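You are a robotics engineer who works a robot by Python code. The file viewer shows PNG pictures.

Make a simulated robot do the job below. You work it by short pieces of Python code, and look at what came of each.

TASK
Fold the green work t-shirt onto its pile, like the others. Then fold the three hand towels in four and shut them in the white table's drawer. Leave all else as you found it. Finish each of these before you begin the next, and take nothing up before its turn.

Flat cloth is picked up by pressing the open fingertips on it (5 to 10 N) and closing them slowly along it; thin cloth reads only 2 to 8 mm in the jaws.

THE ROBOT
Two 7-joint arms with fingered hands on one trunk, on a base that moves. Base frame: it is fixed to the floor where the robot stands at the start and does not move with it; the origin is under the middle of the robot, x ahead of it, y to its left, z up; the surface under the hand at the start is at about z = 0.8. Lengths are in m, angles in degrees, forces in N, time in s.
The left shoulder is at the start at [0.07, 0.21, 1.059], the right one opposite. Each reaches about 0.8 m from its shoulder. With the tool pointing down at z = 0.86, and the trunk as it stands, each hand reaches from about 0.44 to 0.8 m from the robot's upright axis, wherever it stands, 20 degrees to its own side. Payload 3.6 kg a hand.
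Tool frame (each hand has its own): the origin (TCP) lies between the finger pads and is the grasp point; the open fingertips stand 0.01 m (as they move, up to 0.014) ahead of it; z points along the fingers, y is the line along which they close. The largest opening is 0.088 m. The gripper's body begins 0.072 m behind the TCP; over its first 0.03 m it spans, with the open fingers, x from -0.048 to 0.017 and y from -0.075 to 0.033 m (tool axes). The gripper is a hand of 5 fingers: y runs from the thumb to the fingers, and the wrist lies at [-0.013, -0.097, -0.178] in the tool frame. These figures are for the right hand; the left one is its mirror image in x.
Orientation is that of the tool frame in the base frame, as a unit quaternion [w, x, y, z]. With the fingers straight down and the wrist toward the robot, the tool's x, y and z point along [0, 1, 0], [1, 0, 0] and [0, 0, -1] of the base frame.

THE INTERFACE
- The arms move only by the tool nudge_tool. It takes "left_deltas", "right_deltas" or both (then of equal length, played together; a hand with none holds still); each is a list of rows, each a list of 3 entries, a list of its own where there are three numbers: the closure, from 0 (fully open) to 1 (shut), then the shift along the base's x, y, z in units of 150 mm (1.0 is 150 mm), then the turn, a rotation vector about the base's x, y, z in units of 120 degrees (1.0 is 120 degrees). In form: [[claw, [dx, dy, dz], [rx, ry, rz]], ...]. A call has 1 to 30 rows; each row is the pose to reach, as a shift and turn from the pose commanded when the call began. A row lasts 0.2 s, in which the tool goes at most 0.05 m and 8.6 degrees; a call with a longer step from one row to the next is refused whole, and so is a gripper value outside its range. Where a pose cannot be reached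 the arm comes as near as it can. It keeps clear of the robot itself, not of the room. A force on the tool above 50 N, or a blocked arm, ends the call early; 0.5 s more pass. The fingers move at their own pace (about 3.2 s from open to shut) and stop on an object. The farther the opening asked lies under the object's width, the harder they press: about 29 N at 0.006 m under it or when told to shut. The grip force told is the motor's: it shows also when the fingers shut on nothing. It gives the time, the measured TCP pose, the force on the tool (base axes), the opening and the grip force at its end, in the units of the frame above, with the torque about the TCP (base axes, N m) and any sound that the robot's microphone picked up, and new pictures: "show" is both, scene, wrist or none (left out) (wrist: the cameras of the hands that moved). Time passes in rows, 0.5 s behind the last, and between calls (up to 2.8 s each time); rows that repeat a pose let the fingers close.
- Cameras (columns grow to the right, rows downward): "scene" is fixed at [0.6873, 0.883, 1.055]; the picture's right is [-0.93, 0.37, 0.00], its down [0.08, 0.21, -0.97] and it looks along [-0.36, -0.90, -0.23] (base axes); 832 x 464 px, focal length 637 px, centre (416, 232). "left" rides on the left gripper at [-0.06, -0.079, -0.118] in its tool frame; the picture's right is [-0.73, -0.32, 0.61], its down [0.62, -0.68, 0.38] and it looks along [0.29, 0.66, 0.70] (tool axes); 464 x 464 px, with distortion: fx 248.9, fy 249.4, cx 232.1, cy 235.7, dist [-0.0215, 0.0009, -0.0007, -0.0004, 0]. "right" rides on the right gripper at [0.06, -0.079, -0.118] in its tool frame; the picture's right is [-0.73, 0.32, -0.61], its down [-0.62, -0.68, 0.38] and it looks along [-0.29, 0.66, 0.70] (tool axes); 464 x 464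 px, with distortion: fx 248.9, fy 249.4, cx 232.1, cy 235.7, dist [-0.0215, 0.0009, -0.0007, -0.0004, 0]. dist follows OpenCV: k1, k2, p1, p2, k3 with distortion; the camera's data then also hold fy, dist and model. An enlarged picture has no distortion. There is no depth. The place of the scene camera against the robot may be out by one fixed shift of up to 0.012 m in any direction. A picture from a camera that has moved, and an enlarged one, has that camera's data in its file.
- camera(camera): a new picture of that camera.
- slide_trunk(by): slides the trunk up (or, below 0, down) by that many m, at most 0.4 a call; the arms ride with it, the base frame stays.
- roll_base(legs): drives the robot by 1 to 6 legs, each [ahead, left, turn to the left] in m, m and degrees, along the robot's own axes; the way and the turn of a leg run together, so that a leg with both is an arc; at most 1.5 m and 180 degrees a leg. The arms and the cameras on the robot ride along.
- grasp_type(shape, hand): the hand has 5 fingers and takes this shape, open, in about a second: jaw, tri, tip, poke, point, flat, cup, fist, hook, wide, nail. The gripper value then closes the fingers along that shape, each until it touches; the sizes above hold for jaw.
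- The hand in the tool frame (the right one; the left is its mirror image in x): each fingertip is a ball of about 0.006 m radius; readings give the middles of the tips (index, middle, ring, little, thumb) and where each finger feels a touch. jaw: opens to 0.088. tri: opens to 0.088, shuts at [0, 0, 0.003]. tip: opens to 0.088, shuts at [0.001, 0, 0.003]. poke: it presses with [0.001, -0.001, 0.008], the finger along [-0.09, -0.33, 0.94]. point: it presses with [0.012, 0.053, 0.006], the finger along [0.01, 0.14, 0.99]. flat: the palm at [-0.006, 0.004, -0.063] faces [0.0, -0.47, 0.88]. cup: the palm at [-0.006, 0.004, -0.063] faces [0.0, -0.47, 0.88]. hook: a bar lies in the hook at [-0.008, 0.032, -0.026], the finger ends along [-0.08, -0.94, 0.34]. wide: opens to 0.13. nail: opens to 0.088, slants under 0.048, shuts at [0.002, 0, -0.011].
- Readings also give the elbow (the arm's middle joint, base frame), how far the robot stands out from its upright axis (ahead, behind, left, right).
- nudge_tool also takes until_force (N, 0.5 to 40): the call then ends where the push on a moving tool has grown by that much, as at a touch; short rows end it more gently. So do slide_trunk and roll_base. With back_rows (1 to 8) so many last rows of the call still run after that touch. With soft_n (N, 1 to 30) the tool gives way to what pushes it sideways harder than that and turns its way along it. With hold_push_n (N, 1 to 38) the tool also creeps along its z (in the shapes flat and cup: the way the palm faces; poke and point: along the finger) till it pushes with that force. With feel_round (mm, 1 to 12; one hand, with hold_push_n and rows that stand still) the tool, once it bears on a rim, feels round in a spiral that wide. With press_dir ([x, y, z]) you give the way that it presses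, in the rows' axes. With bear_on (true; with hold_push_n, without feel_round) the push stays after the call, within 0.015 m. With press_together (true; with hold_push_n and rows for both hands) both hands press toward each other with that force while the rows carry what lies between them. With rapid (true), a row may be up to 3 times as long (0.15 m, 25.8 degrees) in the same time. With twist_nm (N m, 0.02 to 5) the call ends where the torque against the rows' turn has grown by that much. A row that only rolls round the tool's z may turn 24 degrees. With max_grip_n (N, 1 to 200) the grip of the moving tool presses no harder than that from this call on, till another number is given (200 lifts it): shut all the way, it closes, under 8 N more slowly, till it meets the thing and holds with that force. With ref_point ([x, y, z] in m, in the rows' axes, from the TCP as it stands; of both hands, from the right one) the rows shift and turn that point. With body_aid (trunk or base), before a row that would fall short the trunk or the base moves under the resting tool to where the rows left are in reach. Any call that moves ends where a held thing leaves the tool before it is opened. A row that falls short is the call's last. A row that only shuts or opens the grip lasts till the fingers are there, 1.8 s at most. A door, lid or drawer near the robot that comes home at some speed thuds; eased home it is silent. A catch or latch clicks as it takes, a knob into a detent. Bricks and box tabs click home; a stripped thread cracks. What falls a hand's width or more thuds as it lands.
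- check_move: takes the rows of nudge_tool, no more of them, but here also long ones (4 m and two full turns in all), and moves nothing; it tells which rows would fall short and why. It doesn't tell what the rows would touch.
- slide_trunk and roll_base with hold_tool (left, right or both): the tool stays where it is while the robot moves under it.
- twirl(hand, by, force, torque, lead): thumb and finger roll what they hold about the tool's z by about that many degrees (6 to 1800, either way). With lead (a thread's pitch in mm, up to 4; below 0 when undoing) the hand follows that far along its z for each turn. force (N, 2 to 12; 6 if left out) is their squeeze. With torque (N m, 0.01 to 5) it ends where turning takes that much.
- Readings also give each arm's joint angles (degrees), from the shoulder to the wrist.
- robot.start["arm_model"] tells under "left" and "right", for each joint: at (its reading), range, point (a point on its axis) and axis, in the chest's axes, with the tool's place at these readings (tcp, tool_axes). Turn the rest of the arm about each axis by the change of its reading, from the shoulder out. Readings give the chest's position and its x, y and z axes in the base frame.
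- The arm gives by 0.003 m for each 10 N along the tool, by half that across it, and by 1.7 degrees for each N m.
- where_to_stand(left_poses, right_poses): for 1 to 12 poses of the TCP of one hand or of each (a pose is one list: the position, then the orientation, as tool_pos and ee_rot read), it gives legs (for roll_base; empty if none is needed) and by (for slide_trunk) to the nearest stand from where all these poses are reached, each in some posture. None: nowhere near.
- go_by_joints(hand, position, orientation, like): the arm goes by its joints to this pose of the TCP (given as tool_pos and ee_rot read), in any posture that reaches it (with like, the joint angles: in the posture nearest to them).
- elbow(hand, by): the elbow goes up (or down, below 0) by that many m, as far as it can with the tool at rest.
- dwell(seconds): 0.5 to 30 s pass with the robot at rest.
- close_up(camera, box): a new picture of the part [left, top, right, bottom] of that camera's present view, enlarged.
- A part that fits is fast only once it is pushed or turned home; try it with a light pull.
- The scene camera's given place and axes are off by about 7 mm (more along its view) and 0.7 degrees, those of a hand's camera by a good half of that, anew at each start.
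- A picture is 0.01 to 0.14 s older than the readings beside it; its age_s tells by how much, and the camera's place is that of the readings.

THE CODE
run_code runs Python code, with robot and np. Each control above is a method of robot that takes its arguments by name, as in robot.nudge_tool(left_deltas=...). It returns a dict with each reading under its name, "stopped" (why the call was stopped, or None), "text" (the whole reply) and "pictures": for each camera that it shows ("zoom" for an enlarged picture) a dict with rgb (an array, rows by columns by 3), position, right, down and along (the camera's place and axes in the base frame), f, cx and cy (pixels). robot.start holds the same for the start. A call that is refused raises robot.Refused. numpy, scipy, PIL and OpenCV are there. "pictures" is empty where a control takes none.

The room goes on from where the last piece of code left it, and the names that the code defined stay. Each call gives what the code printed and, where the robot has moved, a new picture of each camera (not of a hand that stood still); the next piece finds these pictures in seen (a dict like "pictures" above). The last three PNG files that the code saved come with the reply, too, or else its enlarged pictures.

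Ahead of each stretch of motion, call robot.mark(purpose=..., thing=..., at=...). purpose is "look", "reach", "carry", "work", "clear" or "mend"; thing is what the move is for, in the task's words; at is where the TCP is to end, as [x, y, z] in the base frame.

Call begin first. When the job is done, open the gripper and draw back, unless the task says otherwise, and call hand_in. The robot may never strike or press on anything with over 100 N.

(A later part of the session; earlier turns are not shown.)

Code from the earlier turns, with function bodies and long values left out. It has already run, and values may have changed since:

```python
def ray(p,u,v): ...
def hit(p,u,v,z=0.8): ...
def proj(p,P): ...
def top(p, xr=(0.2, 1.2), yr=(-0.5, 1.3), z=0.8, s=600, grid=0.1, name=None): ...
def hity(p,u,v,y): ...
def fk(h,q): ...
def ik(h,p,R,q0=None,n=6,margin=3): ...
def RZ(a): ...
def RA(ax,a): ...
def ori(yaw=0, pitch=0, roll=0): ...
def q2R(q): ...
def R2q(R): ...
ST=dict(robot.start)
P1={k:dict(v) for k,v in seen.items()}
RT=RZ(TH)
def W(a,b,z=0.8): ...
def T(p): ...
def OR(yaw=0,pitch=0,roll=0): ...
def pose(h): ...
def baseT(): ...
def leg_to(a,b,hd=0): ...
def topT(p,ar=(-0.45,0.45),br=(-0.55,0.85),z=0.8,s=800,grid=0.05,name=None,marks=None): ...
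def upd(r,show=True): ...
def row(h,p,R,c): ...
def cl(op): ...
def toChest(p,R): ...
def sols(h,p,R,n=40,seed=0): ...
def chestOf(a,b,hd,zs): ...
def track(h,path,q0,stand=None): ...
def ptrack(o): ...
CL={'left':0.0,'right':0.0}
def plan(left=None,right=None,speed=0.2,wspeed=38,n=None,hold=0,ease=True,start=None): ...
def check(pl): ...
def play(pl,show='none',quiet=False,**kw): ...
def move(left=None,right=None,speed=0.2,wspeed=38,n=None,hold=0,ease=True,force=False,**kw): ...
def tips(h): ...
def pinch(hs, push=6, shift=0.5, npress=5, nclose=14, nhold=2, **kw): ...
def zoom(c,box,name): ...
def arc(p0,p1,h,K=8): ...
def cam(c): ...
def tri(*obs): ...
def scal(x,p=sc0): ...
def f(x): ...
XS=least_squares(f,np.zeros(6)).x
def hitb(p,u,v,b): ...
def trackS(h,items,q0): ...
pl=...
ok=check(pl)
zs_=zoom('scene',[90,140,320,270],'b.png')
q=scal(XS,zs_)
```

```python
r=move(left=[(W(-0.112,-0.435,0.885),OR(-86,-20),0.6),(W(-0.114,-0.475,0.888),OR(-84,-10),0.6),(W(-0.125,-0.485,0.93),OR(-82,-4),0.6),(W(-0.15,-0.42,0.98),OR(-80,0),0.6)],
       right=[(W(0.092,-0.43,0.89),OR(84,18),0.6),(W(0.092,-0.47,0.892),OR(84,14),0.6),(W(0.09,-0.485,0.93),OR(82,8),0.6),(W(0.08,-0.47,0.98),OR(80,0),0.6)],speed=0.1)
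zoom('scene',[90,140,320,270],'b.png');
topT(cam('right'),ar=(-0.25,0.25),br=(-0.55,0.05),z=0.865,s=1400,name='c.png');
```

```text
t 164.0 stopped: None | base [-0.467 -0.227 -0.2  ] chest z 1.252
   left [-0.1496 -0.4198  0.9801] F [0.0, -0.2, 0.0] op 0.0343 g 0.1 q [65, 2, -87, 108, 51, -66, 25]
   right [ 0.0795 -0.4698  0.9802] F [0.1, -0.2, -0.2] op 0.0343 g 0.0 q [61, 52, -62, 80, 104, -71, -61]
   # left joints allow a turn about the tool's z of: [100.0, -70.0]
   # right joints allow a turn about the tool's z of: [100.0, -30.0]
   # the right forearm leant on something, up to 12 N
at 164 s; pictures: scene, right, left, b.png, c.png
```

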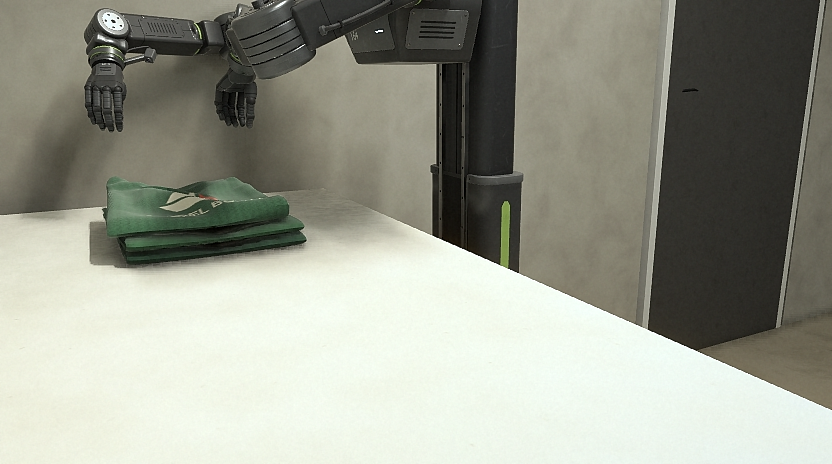

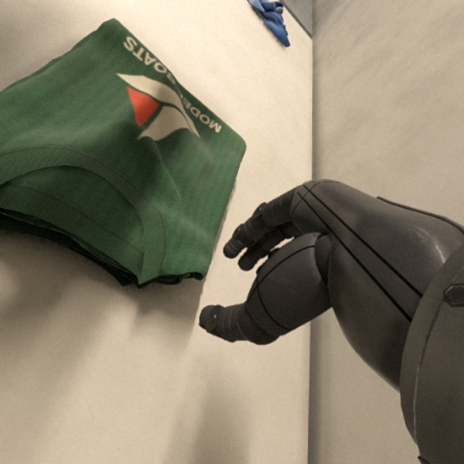

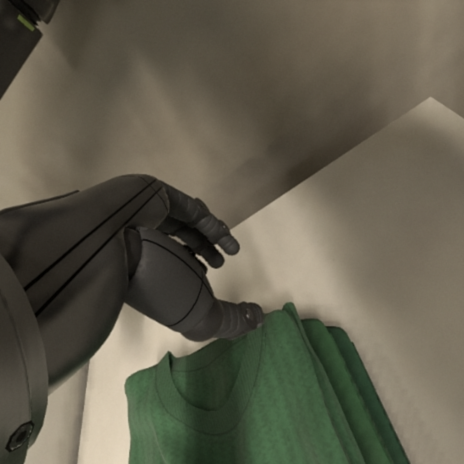

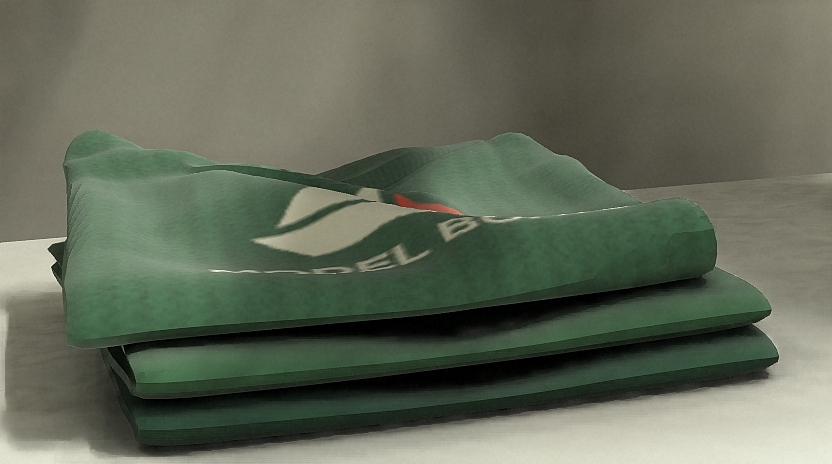

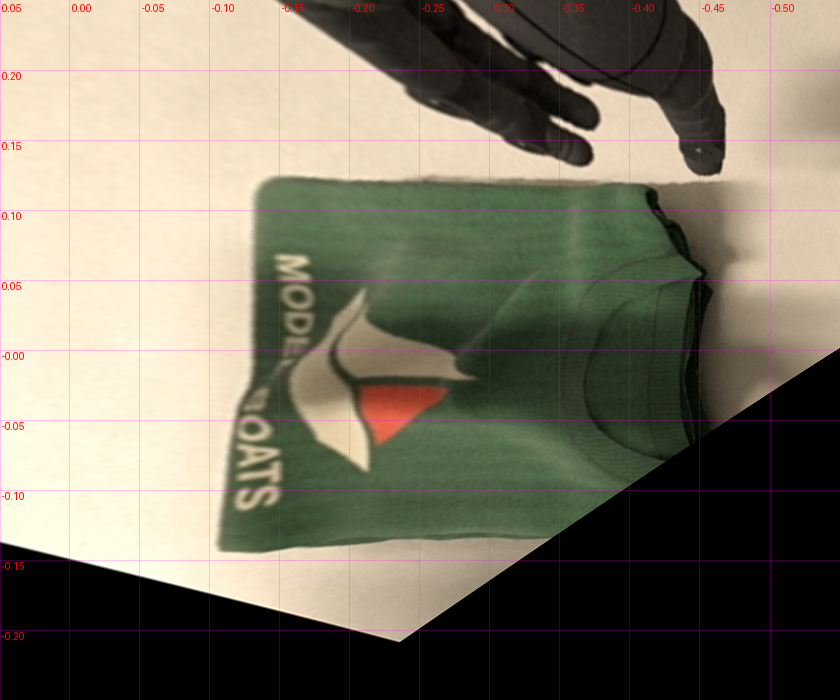

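```python
print(T(ST['right_elbow']).round(3))
robot.mark(purpose='clear',thing='green work t-shirt on its pile',at=W(-0.02,-0.33,1.03).tolist())
r=move(left=[(W(-0.1,-0.25,1.02),OR(-55,-6),0.4),(W(-0.03,-0.06,1.04),OR(-25,-15),0.3)],right=[(W(0.03,-0.38,1.02),OR(55,-6),0.4),(W(-0.03,-0.35,1.04),OR(25,-15),0.3)],speed=0.22)
print(T(ST['right_elbow']).round(3))
robot.mark(purpose='reach',thing='hand towels',at=W(-0.18,0.95,1.04).tolist())
upd(robot.roll_base(legs=[leg_to(-0.62,0.80)]))
topT(cam('left'),ar=(-0.4,0.4),br=(0.6,1.45),z=0.81,s=1100,name='a.png');topT(cam('right'),ar=(-0.4,0.4),br=(0.6,1.45),z=0.81,s=1100,name='b.png');
```

```text
[-0.204 -0.66   1.163]
t 165.7 stopped: stopped in row 7 (right hand): the arm was blocked; the commanded pose is now the measured one | base [-0.467 -0.227 -0.2  ] chest z 1.2522
   left [-0.1077 -0.2688  1.0169] F [0.1, 0.7, -0.8] op 0.0551 g 0.0 q [80, 27, -91, 129, 56, -69, 48]
   right [ 0.0373 -0.3851  1.0167] F [0.1, -0.7, 0.1] op 0.0551 g 0.0 q [65, 53, -67, 107, 82, -65, -10]
   # left joints allow a turn about the tool's z of: [130.0, -110.0]
   # right joints allow a turn about the tool's z of: [150.0, -80.0]
   # the right forearm leant on something, up to 24 N
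   # stops so far: 1
   # stopped in row 7 (right hand): the arm was blocked; the commanded pose is now the measured one
[-0.205 -0.666  1.177]
t 171.0 stopped: None | base [-0.613  0.805  0.2  ] chest z 1.2523
   left [-0.26    0.7627  1.0165] F [0.5, 0.5, -0.3] op 0.0553 g 0.1 q [79, 27, -90, 128, 56, -69, 48]
   right [-0.1136  0.6492  1.0169] F [0.1, -0.1, 0.1] op 0.0553 g 0.1 q [65, 53, -67, 107, 82, -65, -10]
   # the right forearm leant on something, up to 13 N
   # stops so far: 1
at 171 s; pictures: scene, right, left, a.png, b.png
```

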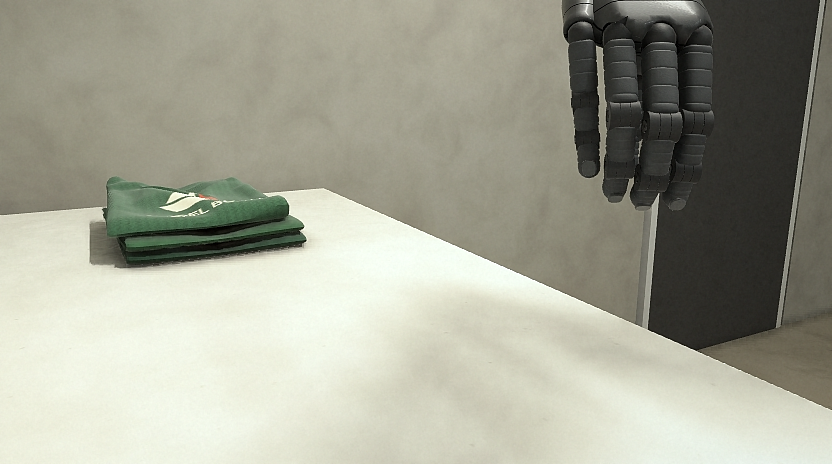

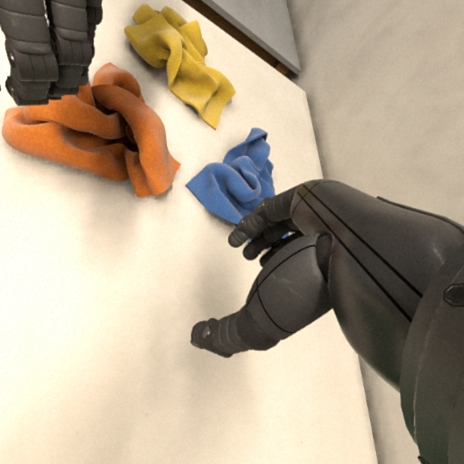

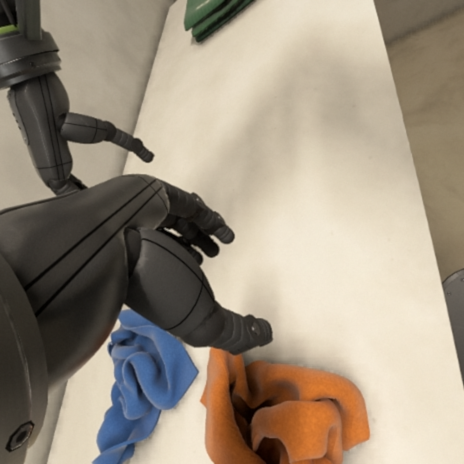

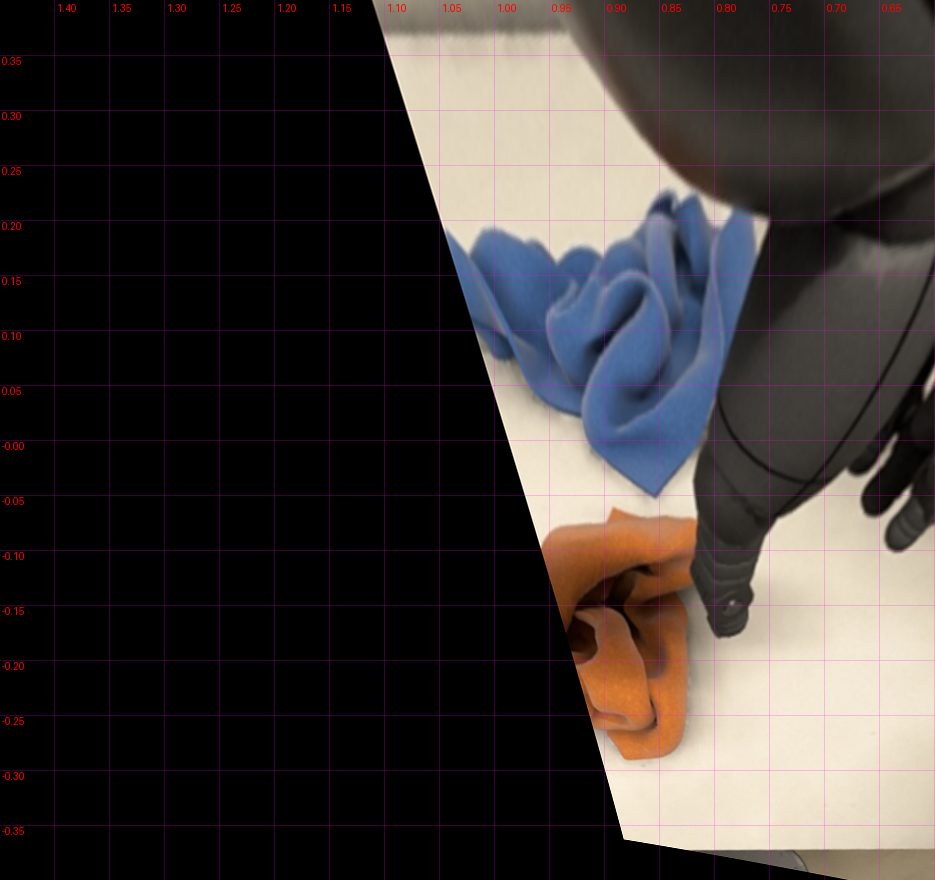

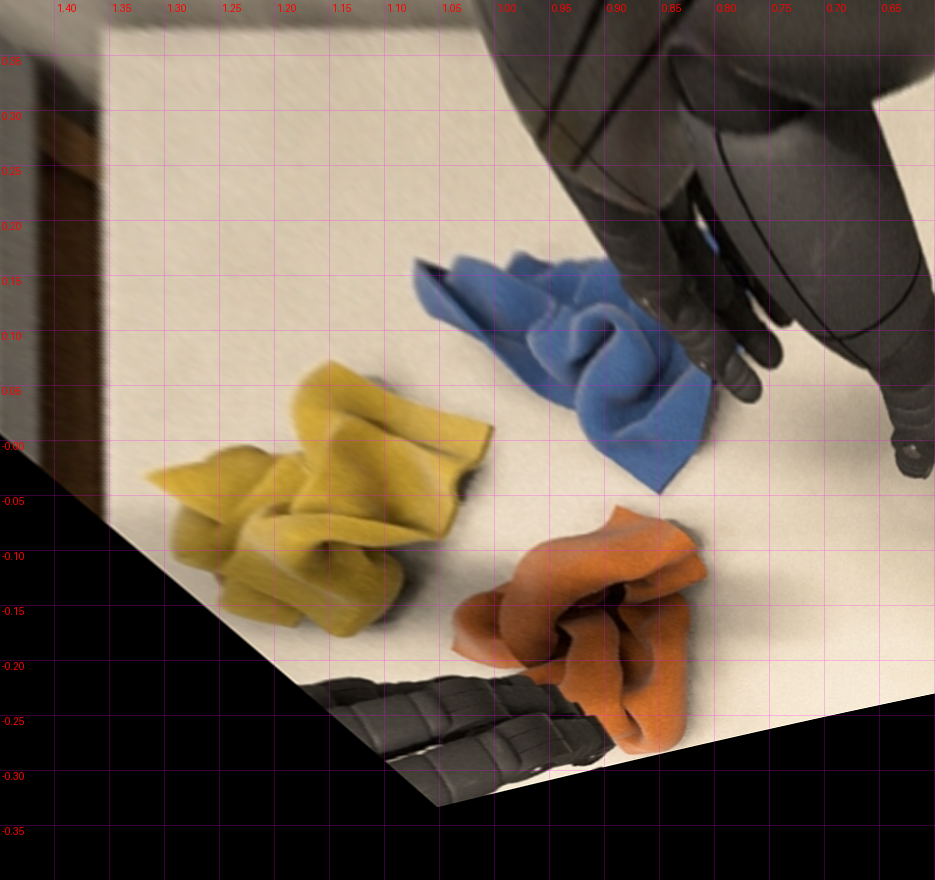

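```python
zo=zoom('right',[0,40,190,230],'a.png'); zb=zoom('right',[170,110,300,240],'b.png'); zy=zoom('right',[110,0,250,140],'c.png')
```

```text
at 171 s; pictures: a.png, b.png, c.png
```

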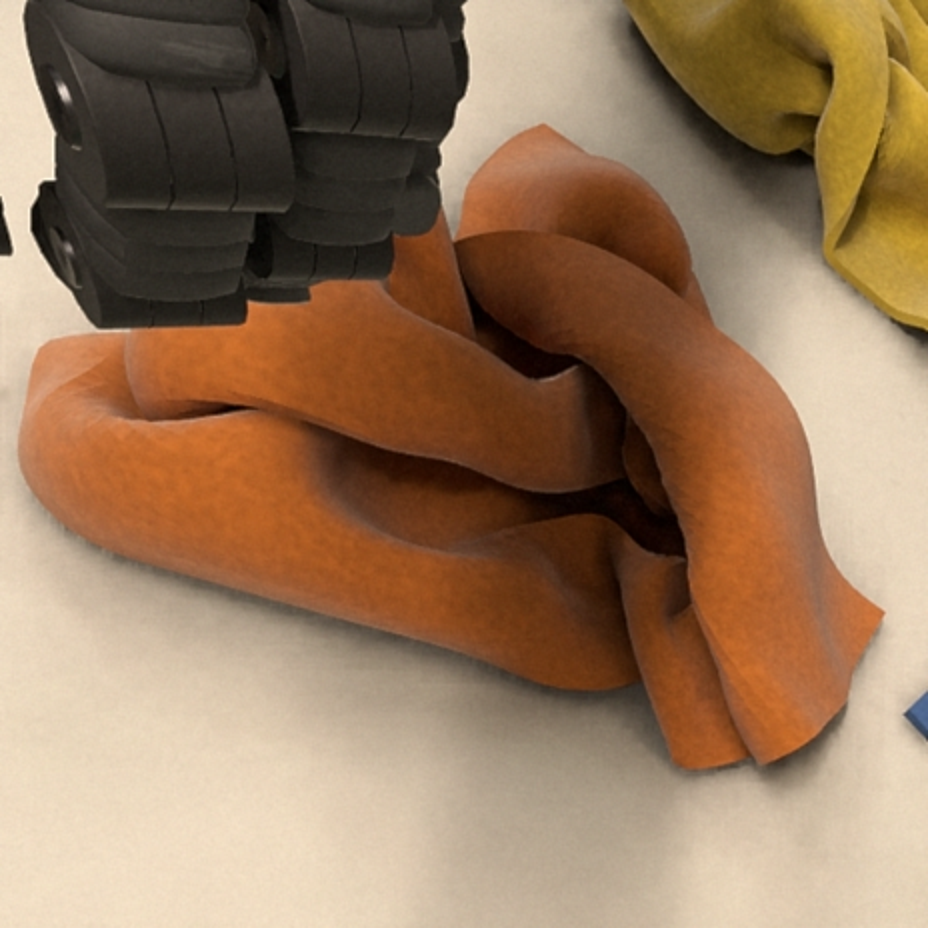

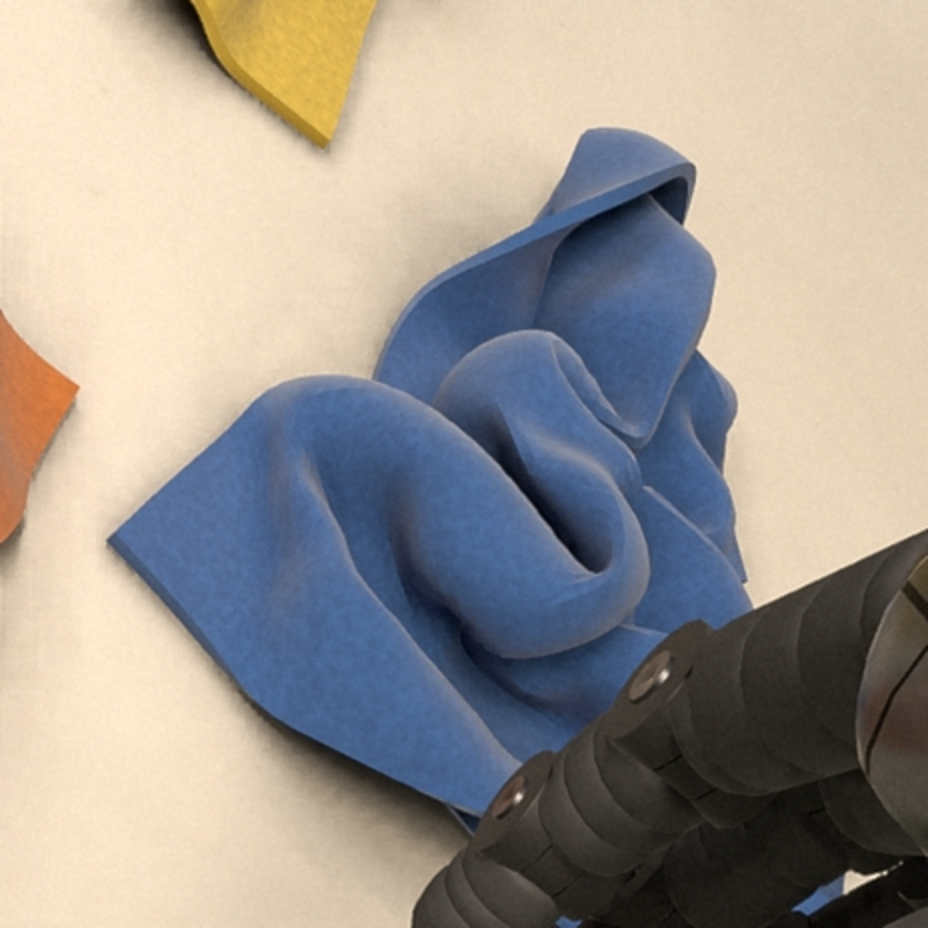

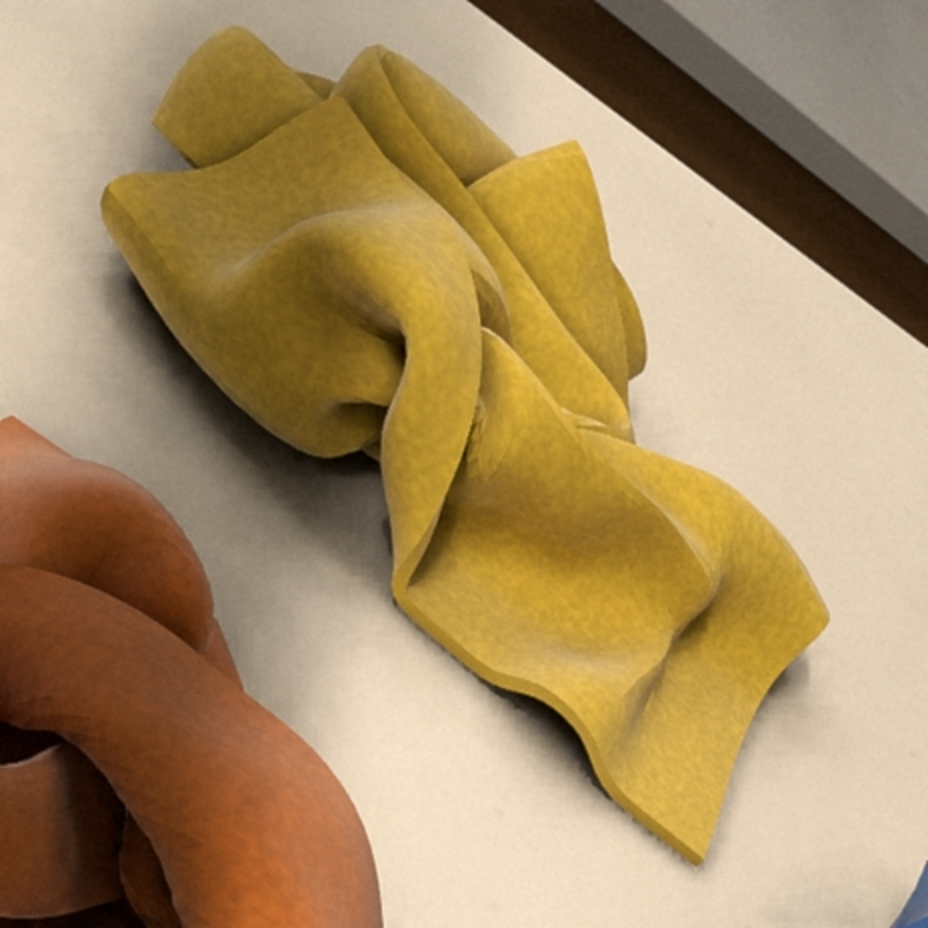

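```python
zb2=zoom('left',[70,300,234,464],'a.png'); zo2=zoom('left',[195,284,375,464],'b.png')
```

```text
at 171 s; pictures: a.png, b.png
```

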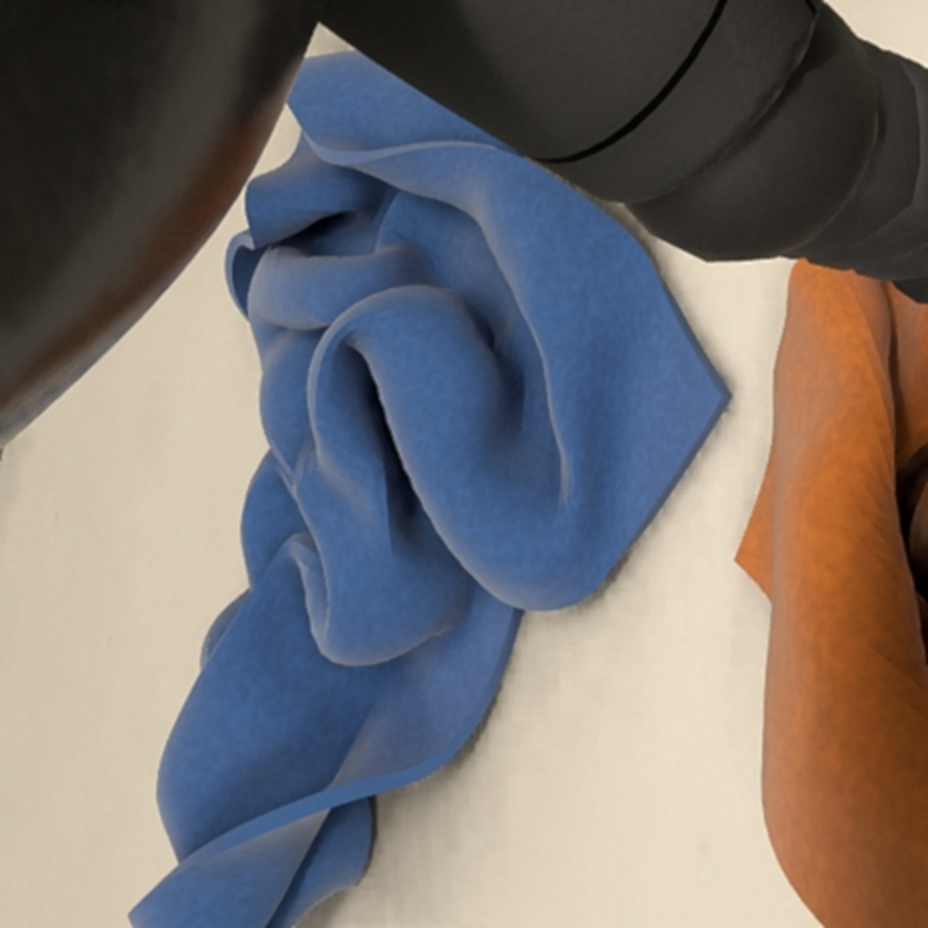

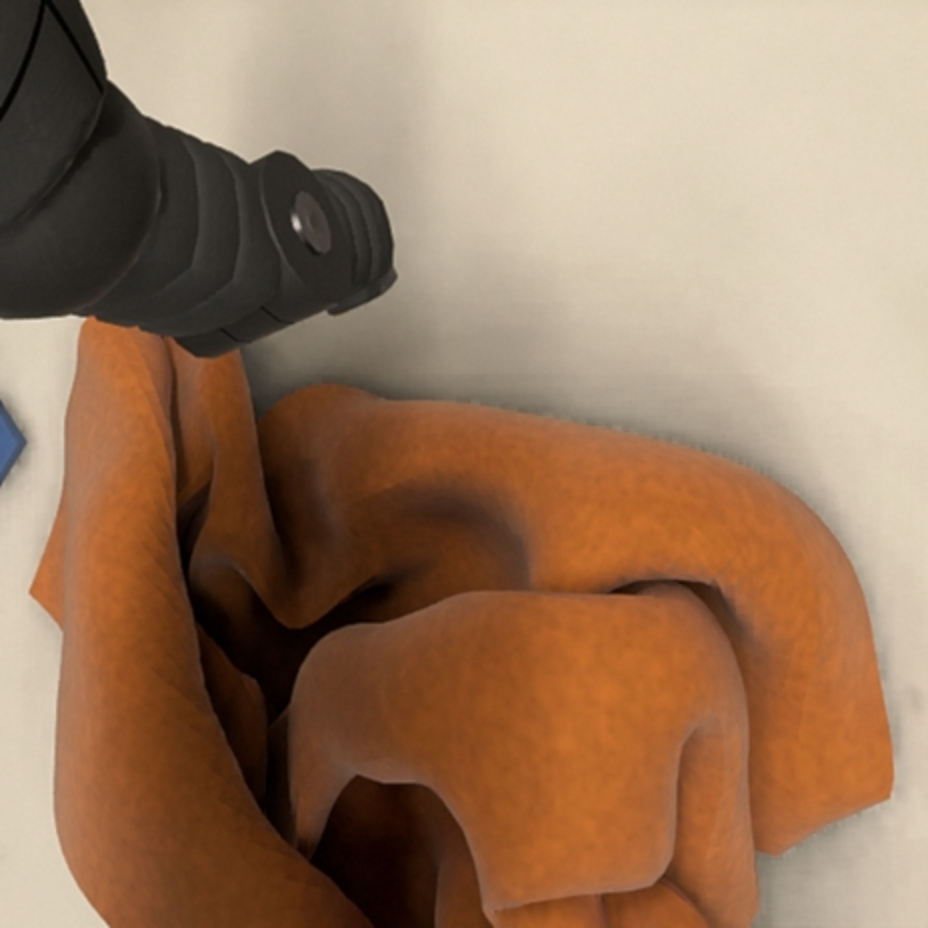

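```python
P3={'left':cam('left'),'right':cam('right')}
print('blue corner',tri((zb,108/2,541/2),(zb2,731/2,397/2)))
print('orange corner',tri((zo,884/2,612/2),(zo2,30/2,592/2)))
print('blue edges',[T(hit(zb,u/2,v/2,0.805)).round(3) for u,v in [(108,541),(180,478),(245,412),(180,617),(250,695)]])
print('yellow',[T(hit(zy,u/2,v/2,0.803)).round(3) for u,v in [(700,863),(610,790),(728,770)]])
pl1=P1['left']
print('leg foot',T(hit(pl1,235,399,0.0)).round(3),T(hit(pl1,266,378,0.0)).round(3))
def hita(p,u,v,a):
    d=RT.T@ray(p,u,v); o=T(p['position']); return o+d*(a-o[0])/d[0]
for nm,u,v in [('drawer low right',307,279),('drawer top right',280,257),('drawer low left',160,386),('handle end',188,365),('handle foot',184,350),('handle mid',213,349)]:
    print(nm,[hita(pl1,u,v,a).round(3) for a in (-0.34,-0.37,-0.40)])
```

```text
blue corner (array([-0.0444,  0.857 ,  0.7989]), [0.1, 0.0])
orange corner (array([-0.0553,  0.8956,  0.802 ]), [0.4, 0.4])
blue edges [array([-0.047,  0.853,  0.805]), array([-0.028,  0.877,  0.805]), array([-0.01 ,  0.904,  0.805]), array([-0.028,  0.838,  0.805]), array([-0.009,  0.822,  0.805])]
yellow [array([0.018, 1.009, 0.803]), array([-0.014,  1.021,  0.803]), array([0.03 , 1.056, 0.803])]
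leg foot [-0.343  1.519  0.   ] [-0.335  1.322  0.   ]
drawer low right [array([-0.34 ,  0.81 ,  0.592]), array([-0.37 ,  0.799,  0.656]), array([-0.4  ,  0.787,  0.721])]
drawer top right [array([-0.34 ,  0.804,  0.732]), array([-0.37 ,  0.793,  0.78 ]), array([-0.4  ,  0.782,  0.827])]
drawer low left [array([-0.34 ,  1.338,  0.583]), array([-0.37 ,  1.262,  0.648]), array([-0.4  ,  1.186,  0.714])]
handle end [array([-0.34 ,  1.211,  0.589]), array([-0.37 ,  1.15 ,  0.654]), array([-0.4  ,  1.089,  0.719])]
handle foot [array([-0.34 ,  1.138,  0.669]), array([-0.37 ,  1.087,  0.724]), array([-0.4  ,  1.035,  0.779])]
handle mid [array([-0.34 ,  1.122,  0.58 ]), array([-0.37 ,  1.072,  0.646]), array([-0.4  ,  1.022,  0.712])]
at 171 s; pictures: none, as the robot has not moved
```

```python
def must(r):
    if r['stopped']: raise RuntimeError(r['stopped'])
    return r
robot.mark(purpose='reach',thing='blue hand towel, its free corner',at=W(-0.015,0.86,0.812).tolist())
must(upd(robot.roll_base(legs=[leg_to(-0.52,0.86)]),False))
r=must(move(left=[(W(-0.14,0.98,1.03),OR(-45,0),0.3),(W(-0.13,1.1,1.03),OR(-40,0),0.3),(W(-0.13,1.12,1.03),OR(-40,0),0.3)],
       right=[(W(-0.02,0.8,0.96),OR(78),0.48),(W(-0.016,0.855,0.88),OR(94),0.56),(W(-0.015,0.86,0.845),OR(96),0.57)],speed=0.2))
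topT(cam('right'),ar=(-0.15,0.15),br=(0.72,1.0),z=0.803,s=2500,name='a.png',marks=list(tips('right')))
topT(cam('left'),ar=(-0.4,0.4),br=(0.6,1.45),z=0.81,s=1100,name='b.png');
```

```text
t 176.3 stopped: None | base [-0.527  0.862  0.   ] chest z 1.2524
   left [-0.129   1.1207  1.0299] F [-0.1, 0.3, -0.1] op 0.061 g 0.1 q [78, 89, -87, 134, 78, -46, 8]
   right [-0.0144  0.8604  0.8444] F [-0.1, 0.1, 0.0] op 0.0382 g 0.1 q [54, 20, -72, 68, 90, -60, -61]
   # left joints allow a turn about the tool's z of: [120.0, -30.0]
   # right joints allow a turn about the tool's z of: [100.0, -40.0]
   # stops so far: 1
at 176 s; pictures: scene, right, left, a.png, b.png
```

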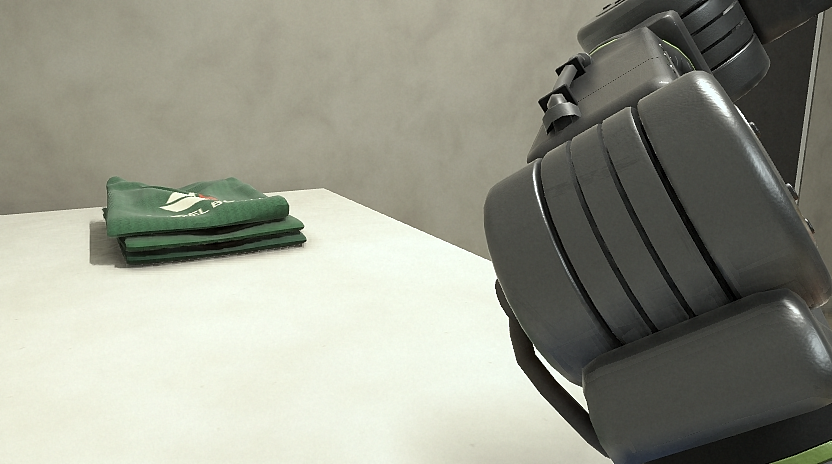

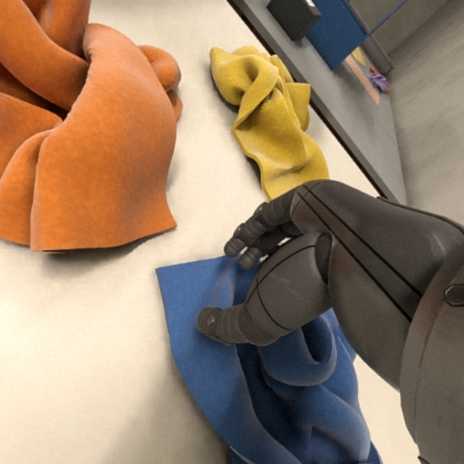

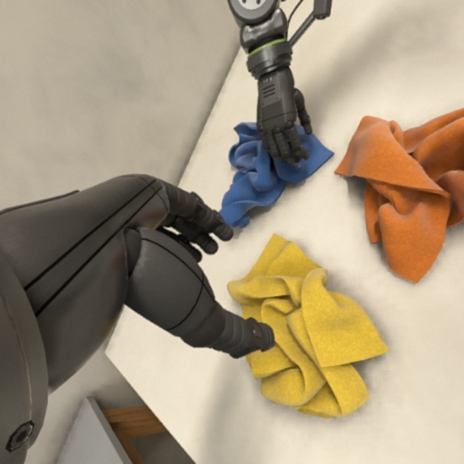

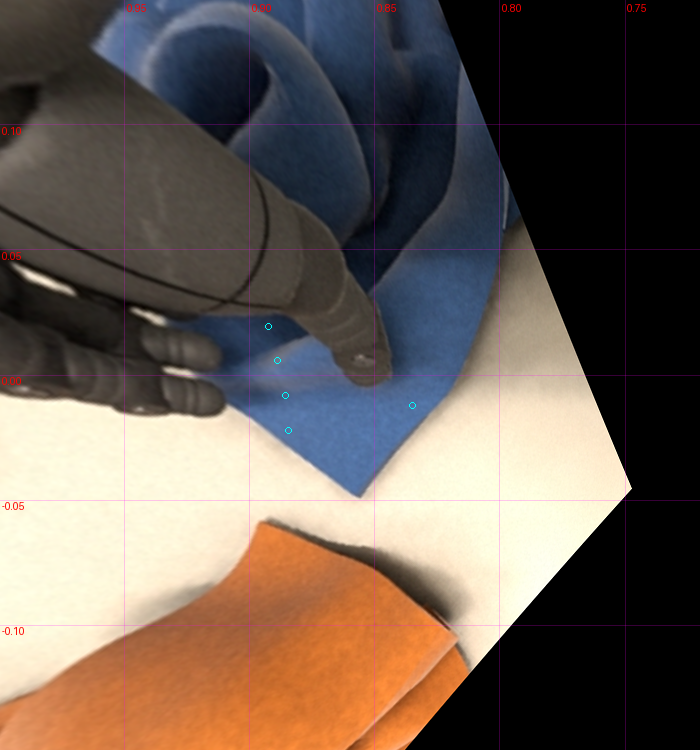

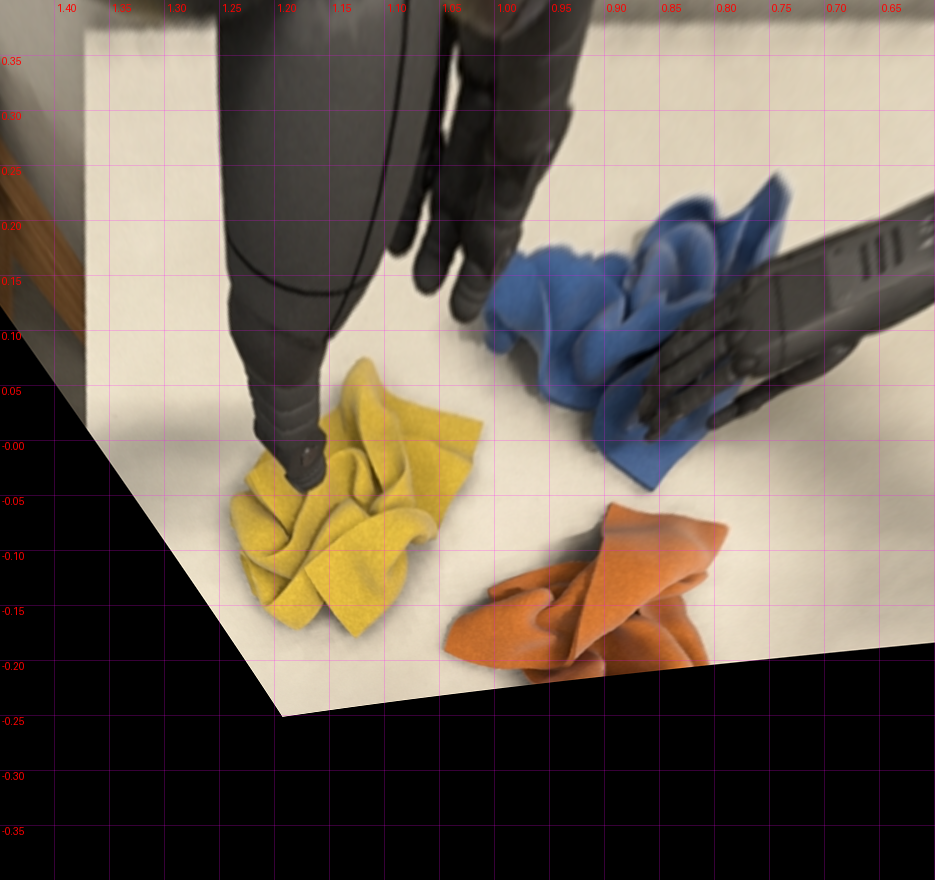

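```python
P4={'left':cam('left'),'right':cam('right')}
must(move(right=[(W(-0.019,0.856,0.815),OR(96),0.57)],n=4,quiet=True))
robot.mark(purpose='work',thing='blue hand towel: pinch its corner',at=W(-0.019,0.856,0.811).tolist())
r=pinch(['right'],push=6,shift=0.0,npress=4,nclose=9,nhold=2)
zoom('right',[120,170,350,400],'b.png');
```

```text
t 179.6 stopped: stopped in row 5 (right hand): the held thing left the tool; the commanded pose is now the measured one | base [-0.527  0.862  0.   ] chest z 1.2526
   left [-0.1291  1.1204  1.03  ] F [-0.2, 0.1, -0.3] op 0.061 g 0.2 q [78, 89, -87, 134, 78, -46, 8]
   right [-0.0187  0.8553  0.814 ] F [0.1, -1.5, 2.1] op 0.0309 g 0.0 q [52, 19, -74, 65, 91, -56, -65]
   # right joints allow a turn about the tool's z of: [100.0, -40.0]
   # stops so far: 1
   # stopped in row 5 (right hand): the held thing left the tool; the commanded pose is now the measured one
at 180 s; pictures: scene, right, b.png
```

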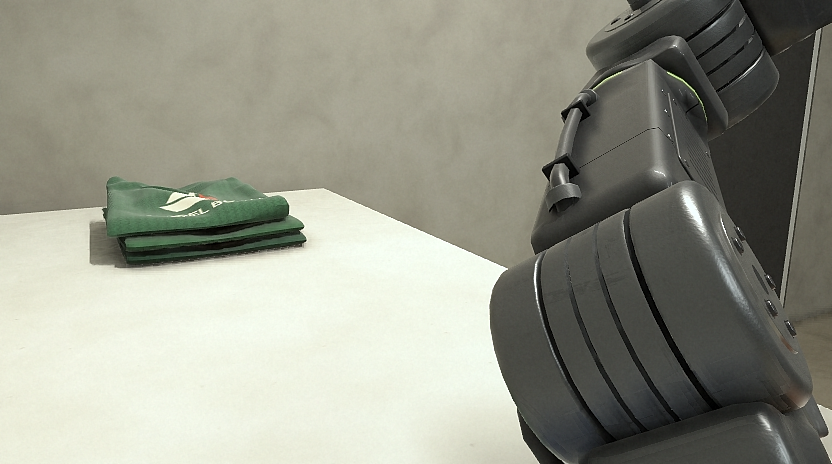

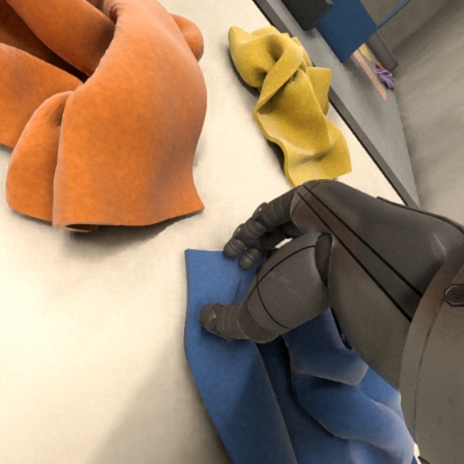

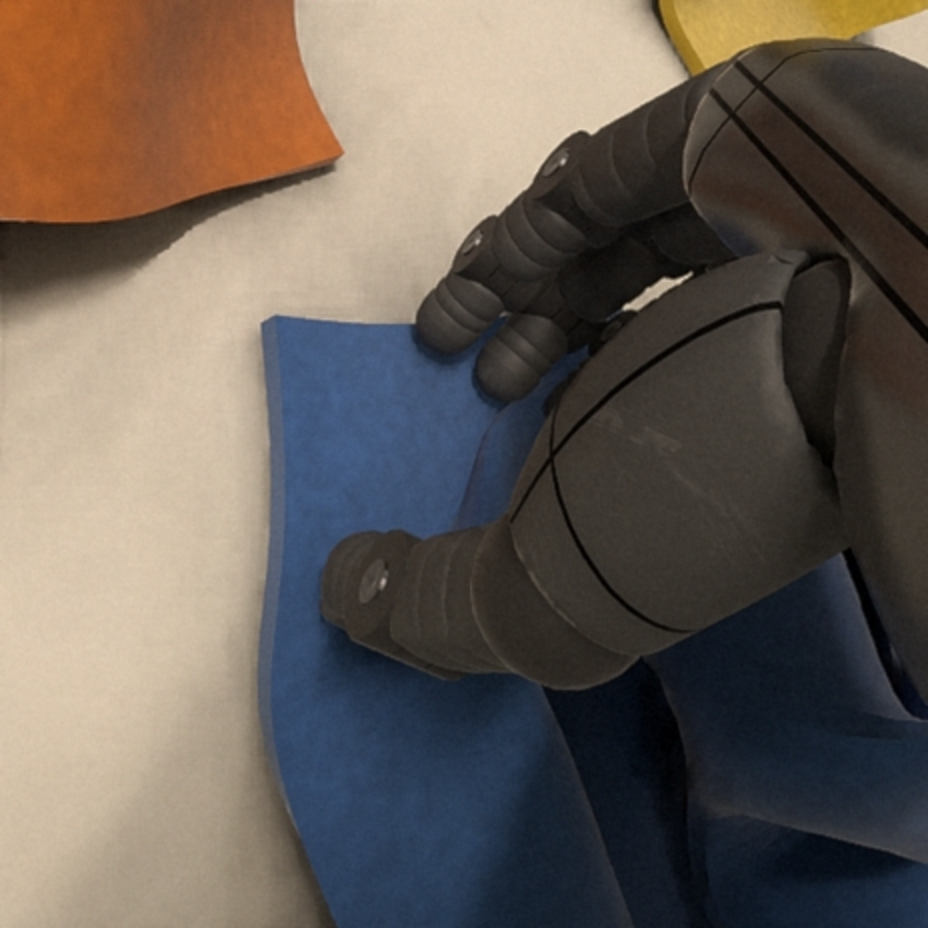

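```python
def pinch2(hs,push=6,c0=None,npress=4,nclose=3,**kw):
    pl={}
    for h in hs:
        p,R=pose(h); c=CL[h] if c0 is None else c0
        pl[h]=[(p,R,c)]*npress+[(p,R,1.0)]*nclose
    return play(pl,hold_push_n=push,**kw)
r=pinch2(['right'],push=7,c0=0.57)
print(ST['right_fingertips'])
zoom('right',[120,170,350,400],'b.png');
```

```text
t 184.0 stopped: None | base [-0.527  0.862  0.   ] chest z 1.2527
   left [-0.1294  1.1207  1.0301] F [0.3, 0.3, -0.1] op 0.061 g 0.0 q [78, 89, -87, 134, 78, -46, 8]
   right [-0.0187  0.856   0.8117] F [-0.1, -1.1, 5.9] op 0.0 g 29.2 q [52, 18, -74, 64, 90, -56, -66]
   # right joints allow a turn about the tool's z of: [110.0, -40.0]
   # stops so far: 1
[[0.0045, -0.0045, 0.0006], [-0.0098, 0.0023, 0.003], [-0.0222, -0.0016, 0.0003], [-0.0358, 0.0004, -0.0108], [-0.0012, 0.0055, -0.0013]]
at 185 s; pictures: scene, right, b.png
```

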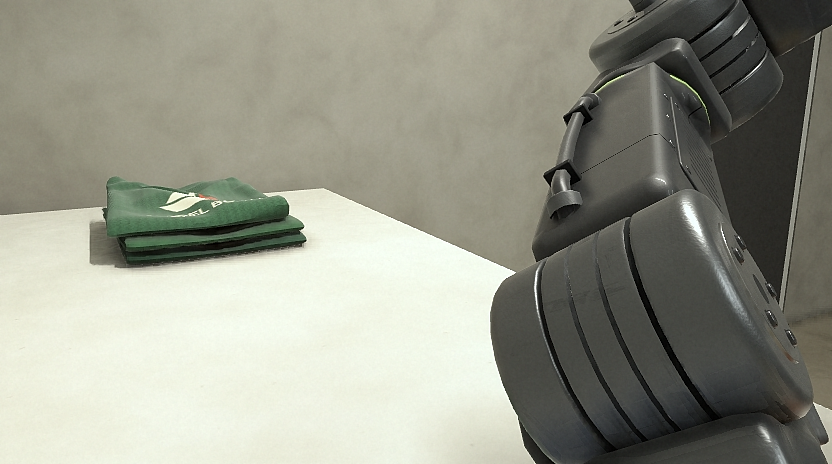

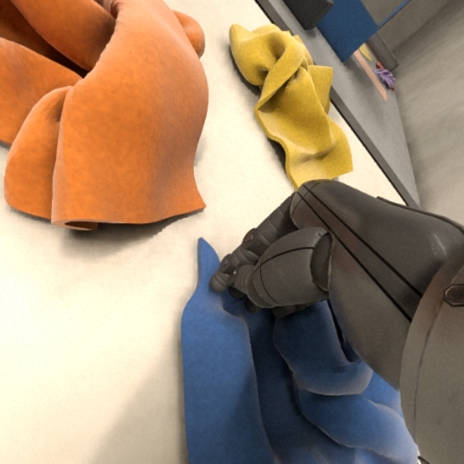

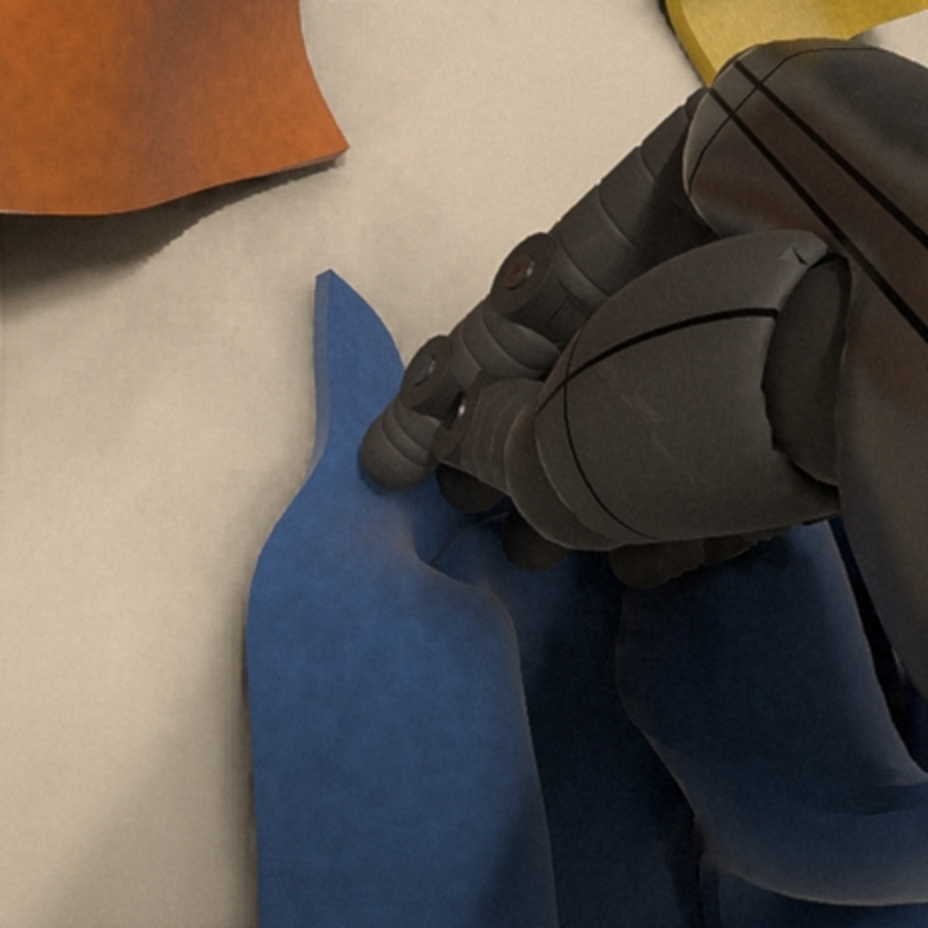

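```python
robot.mark(purpose='mend',thing='blue hand towel: open wider after a missed pinch',at=W(-0.01,0.856,0.85).tolist())
r=move(right=[(W(-0.018,0.856,0.835),OR(96),0.85),(W(-0.012,0.856,0.855),OR(96),0.25)],speed=0.1)
topT(cam('right'),ar=(-0.15,0.15),br=(0.72,1.0),z=0.804,s=2500,name='a.png',marks=list(tips('right')))
zoom('left',[220,100,350,230],'b.png');
```

```text
t 188.8 stopped: None | base [-0.527  0.862  0.   ] chest z 1.2526
   left [-0.129   1.1206  1.03  ] F [-0.2, -0.6, -0.1] op 0.061 g 0.1 q [78, 89, -87, 134, 78, -46, 8]
   right [-0.0126  0.8557  0.8526] F [-0.2, 0.0, -0.3] op 0.066 g 0.1 q [55, 21, -73, 69, 90, -60, -61]
   # right joints allow a turn about the tool's z of: [100.0, -40.0]
   # stops so far: 1
at 189 s; pictures: scene, right, a.png, b.png
```

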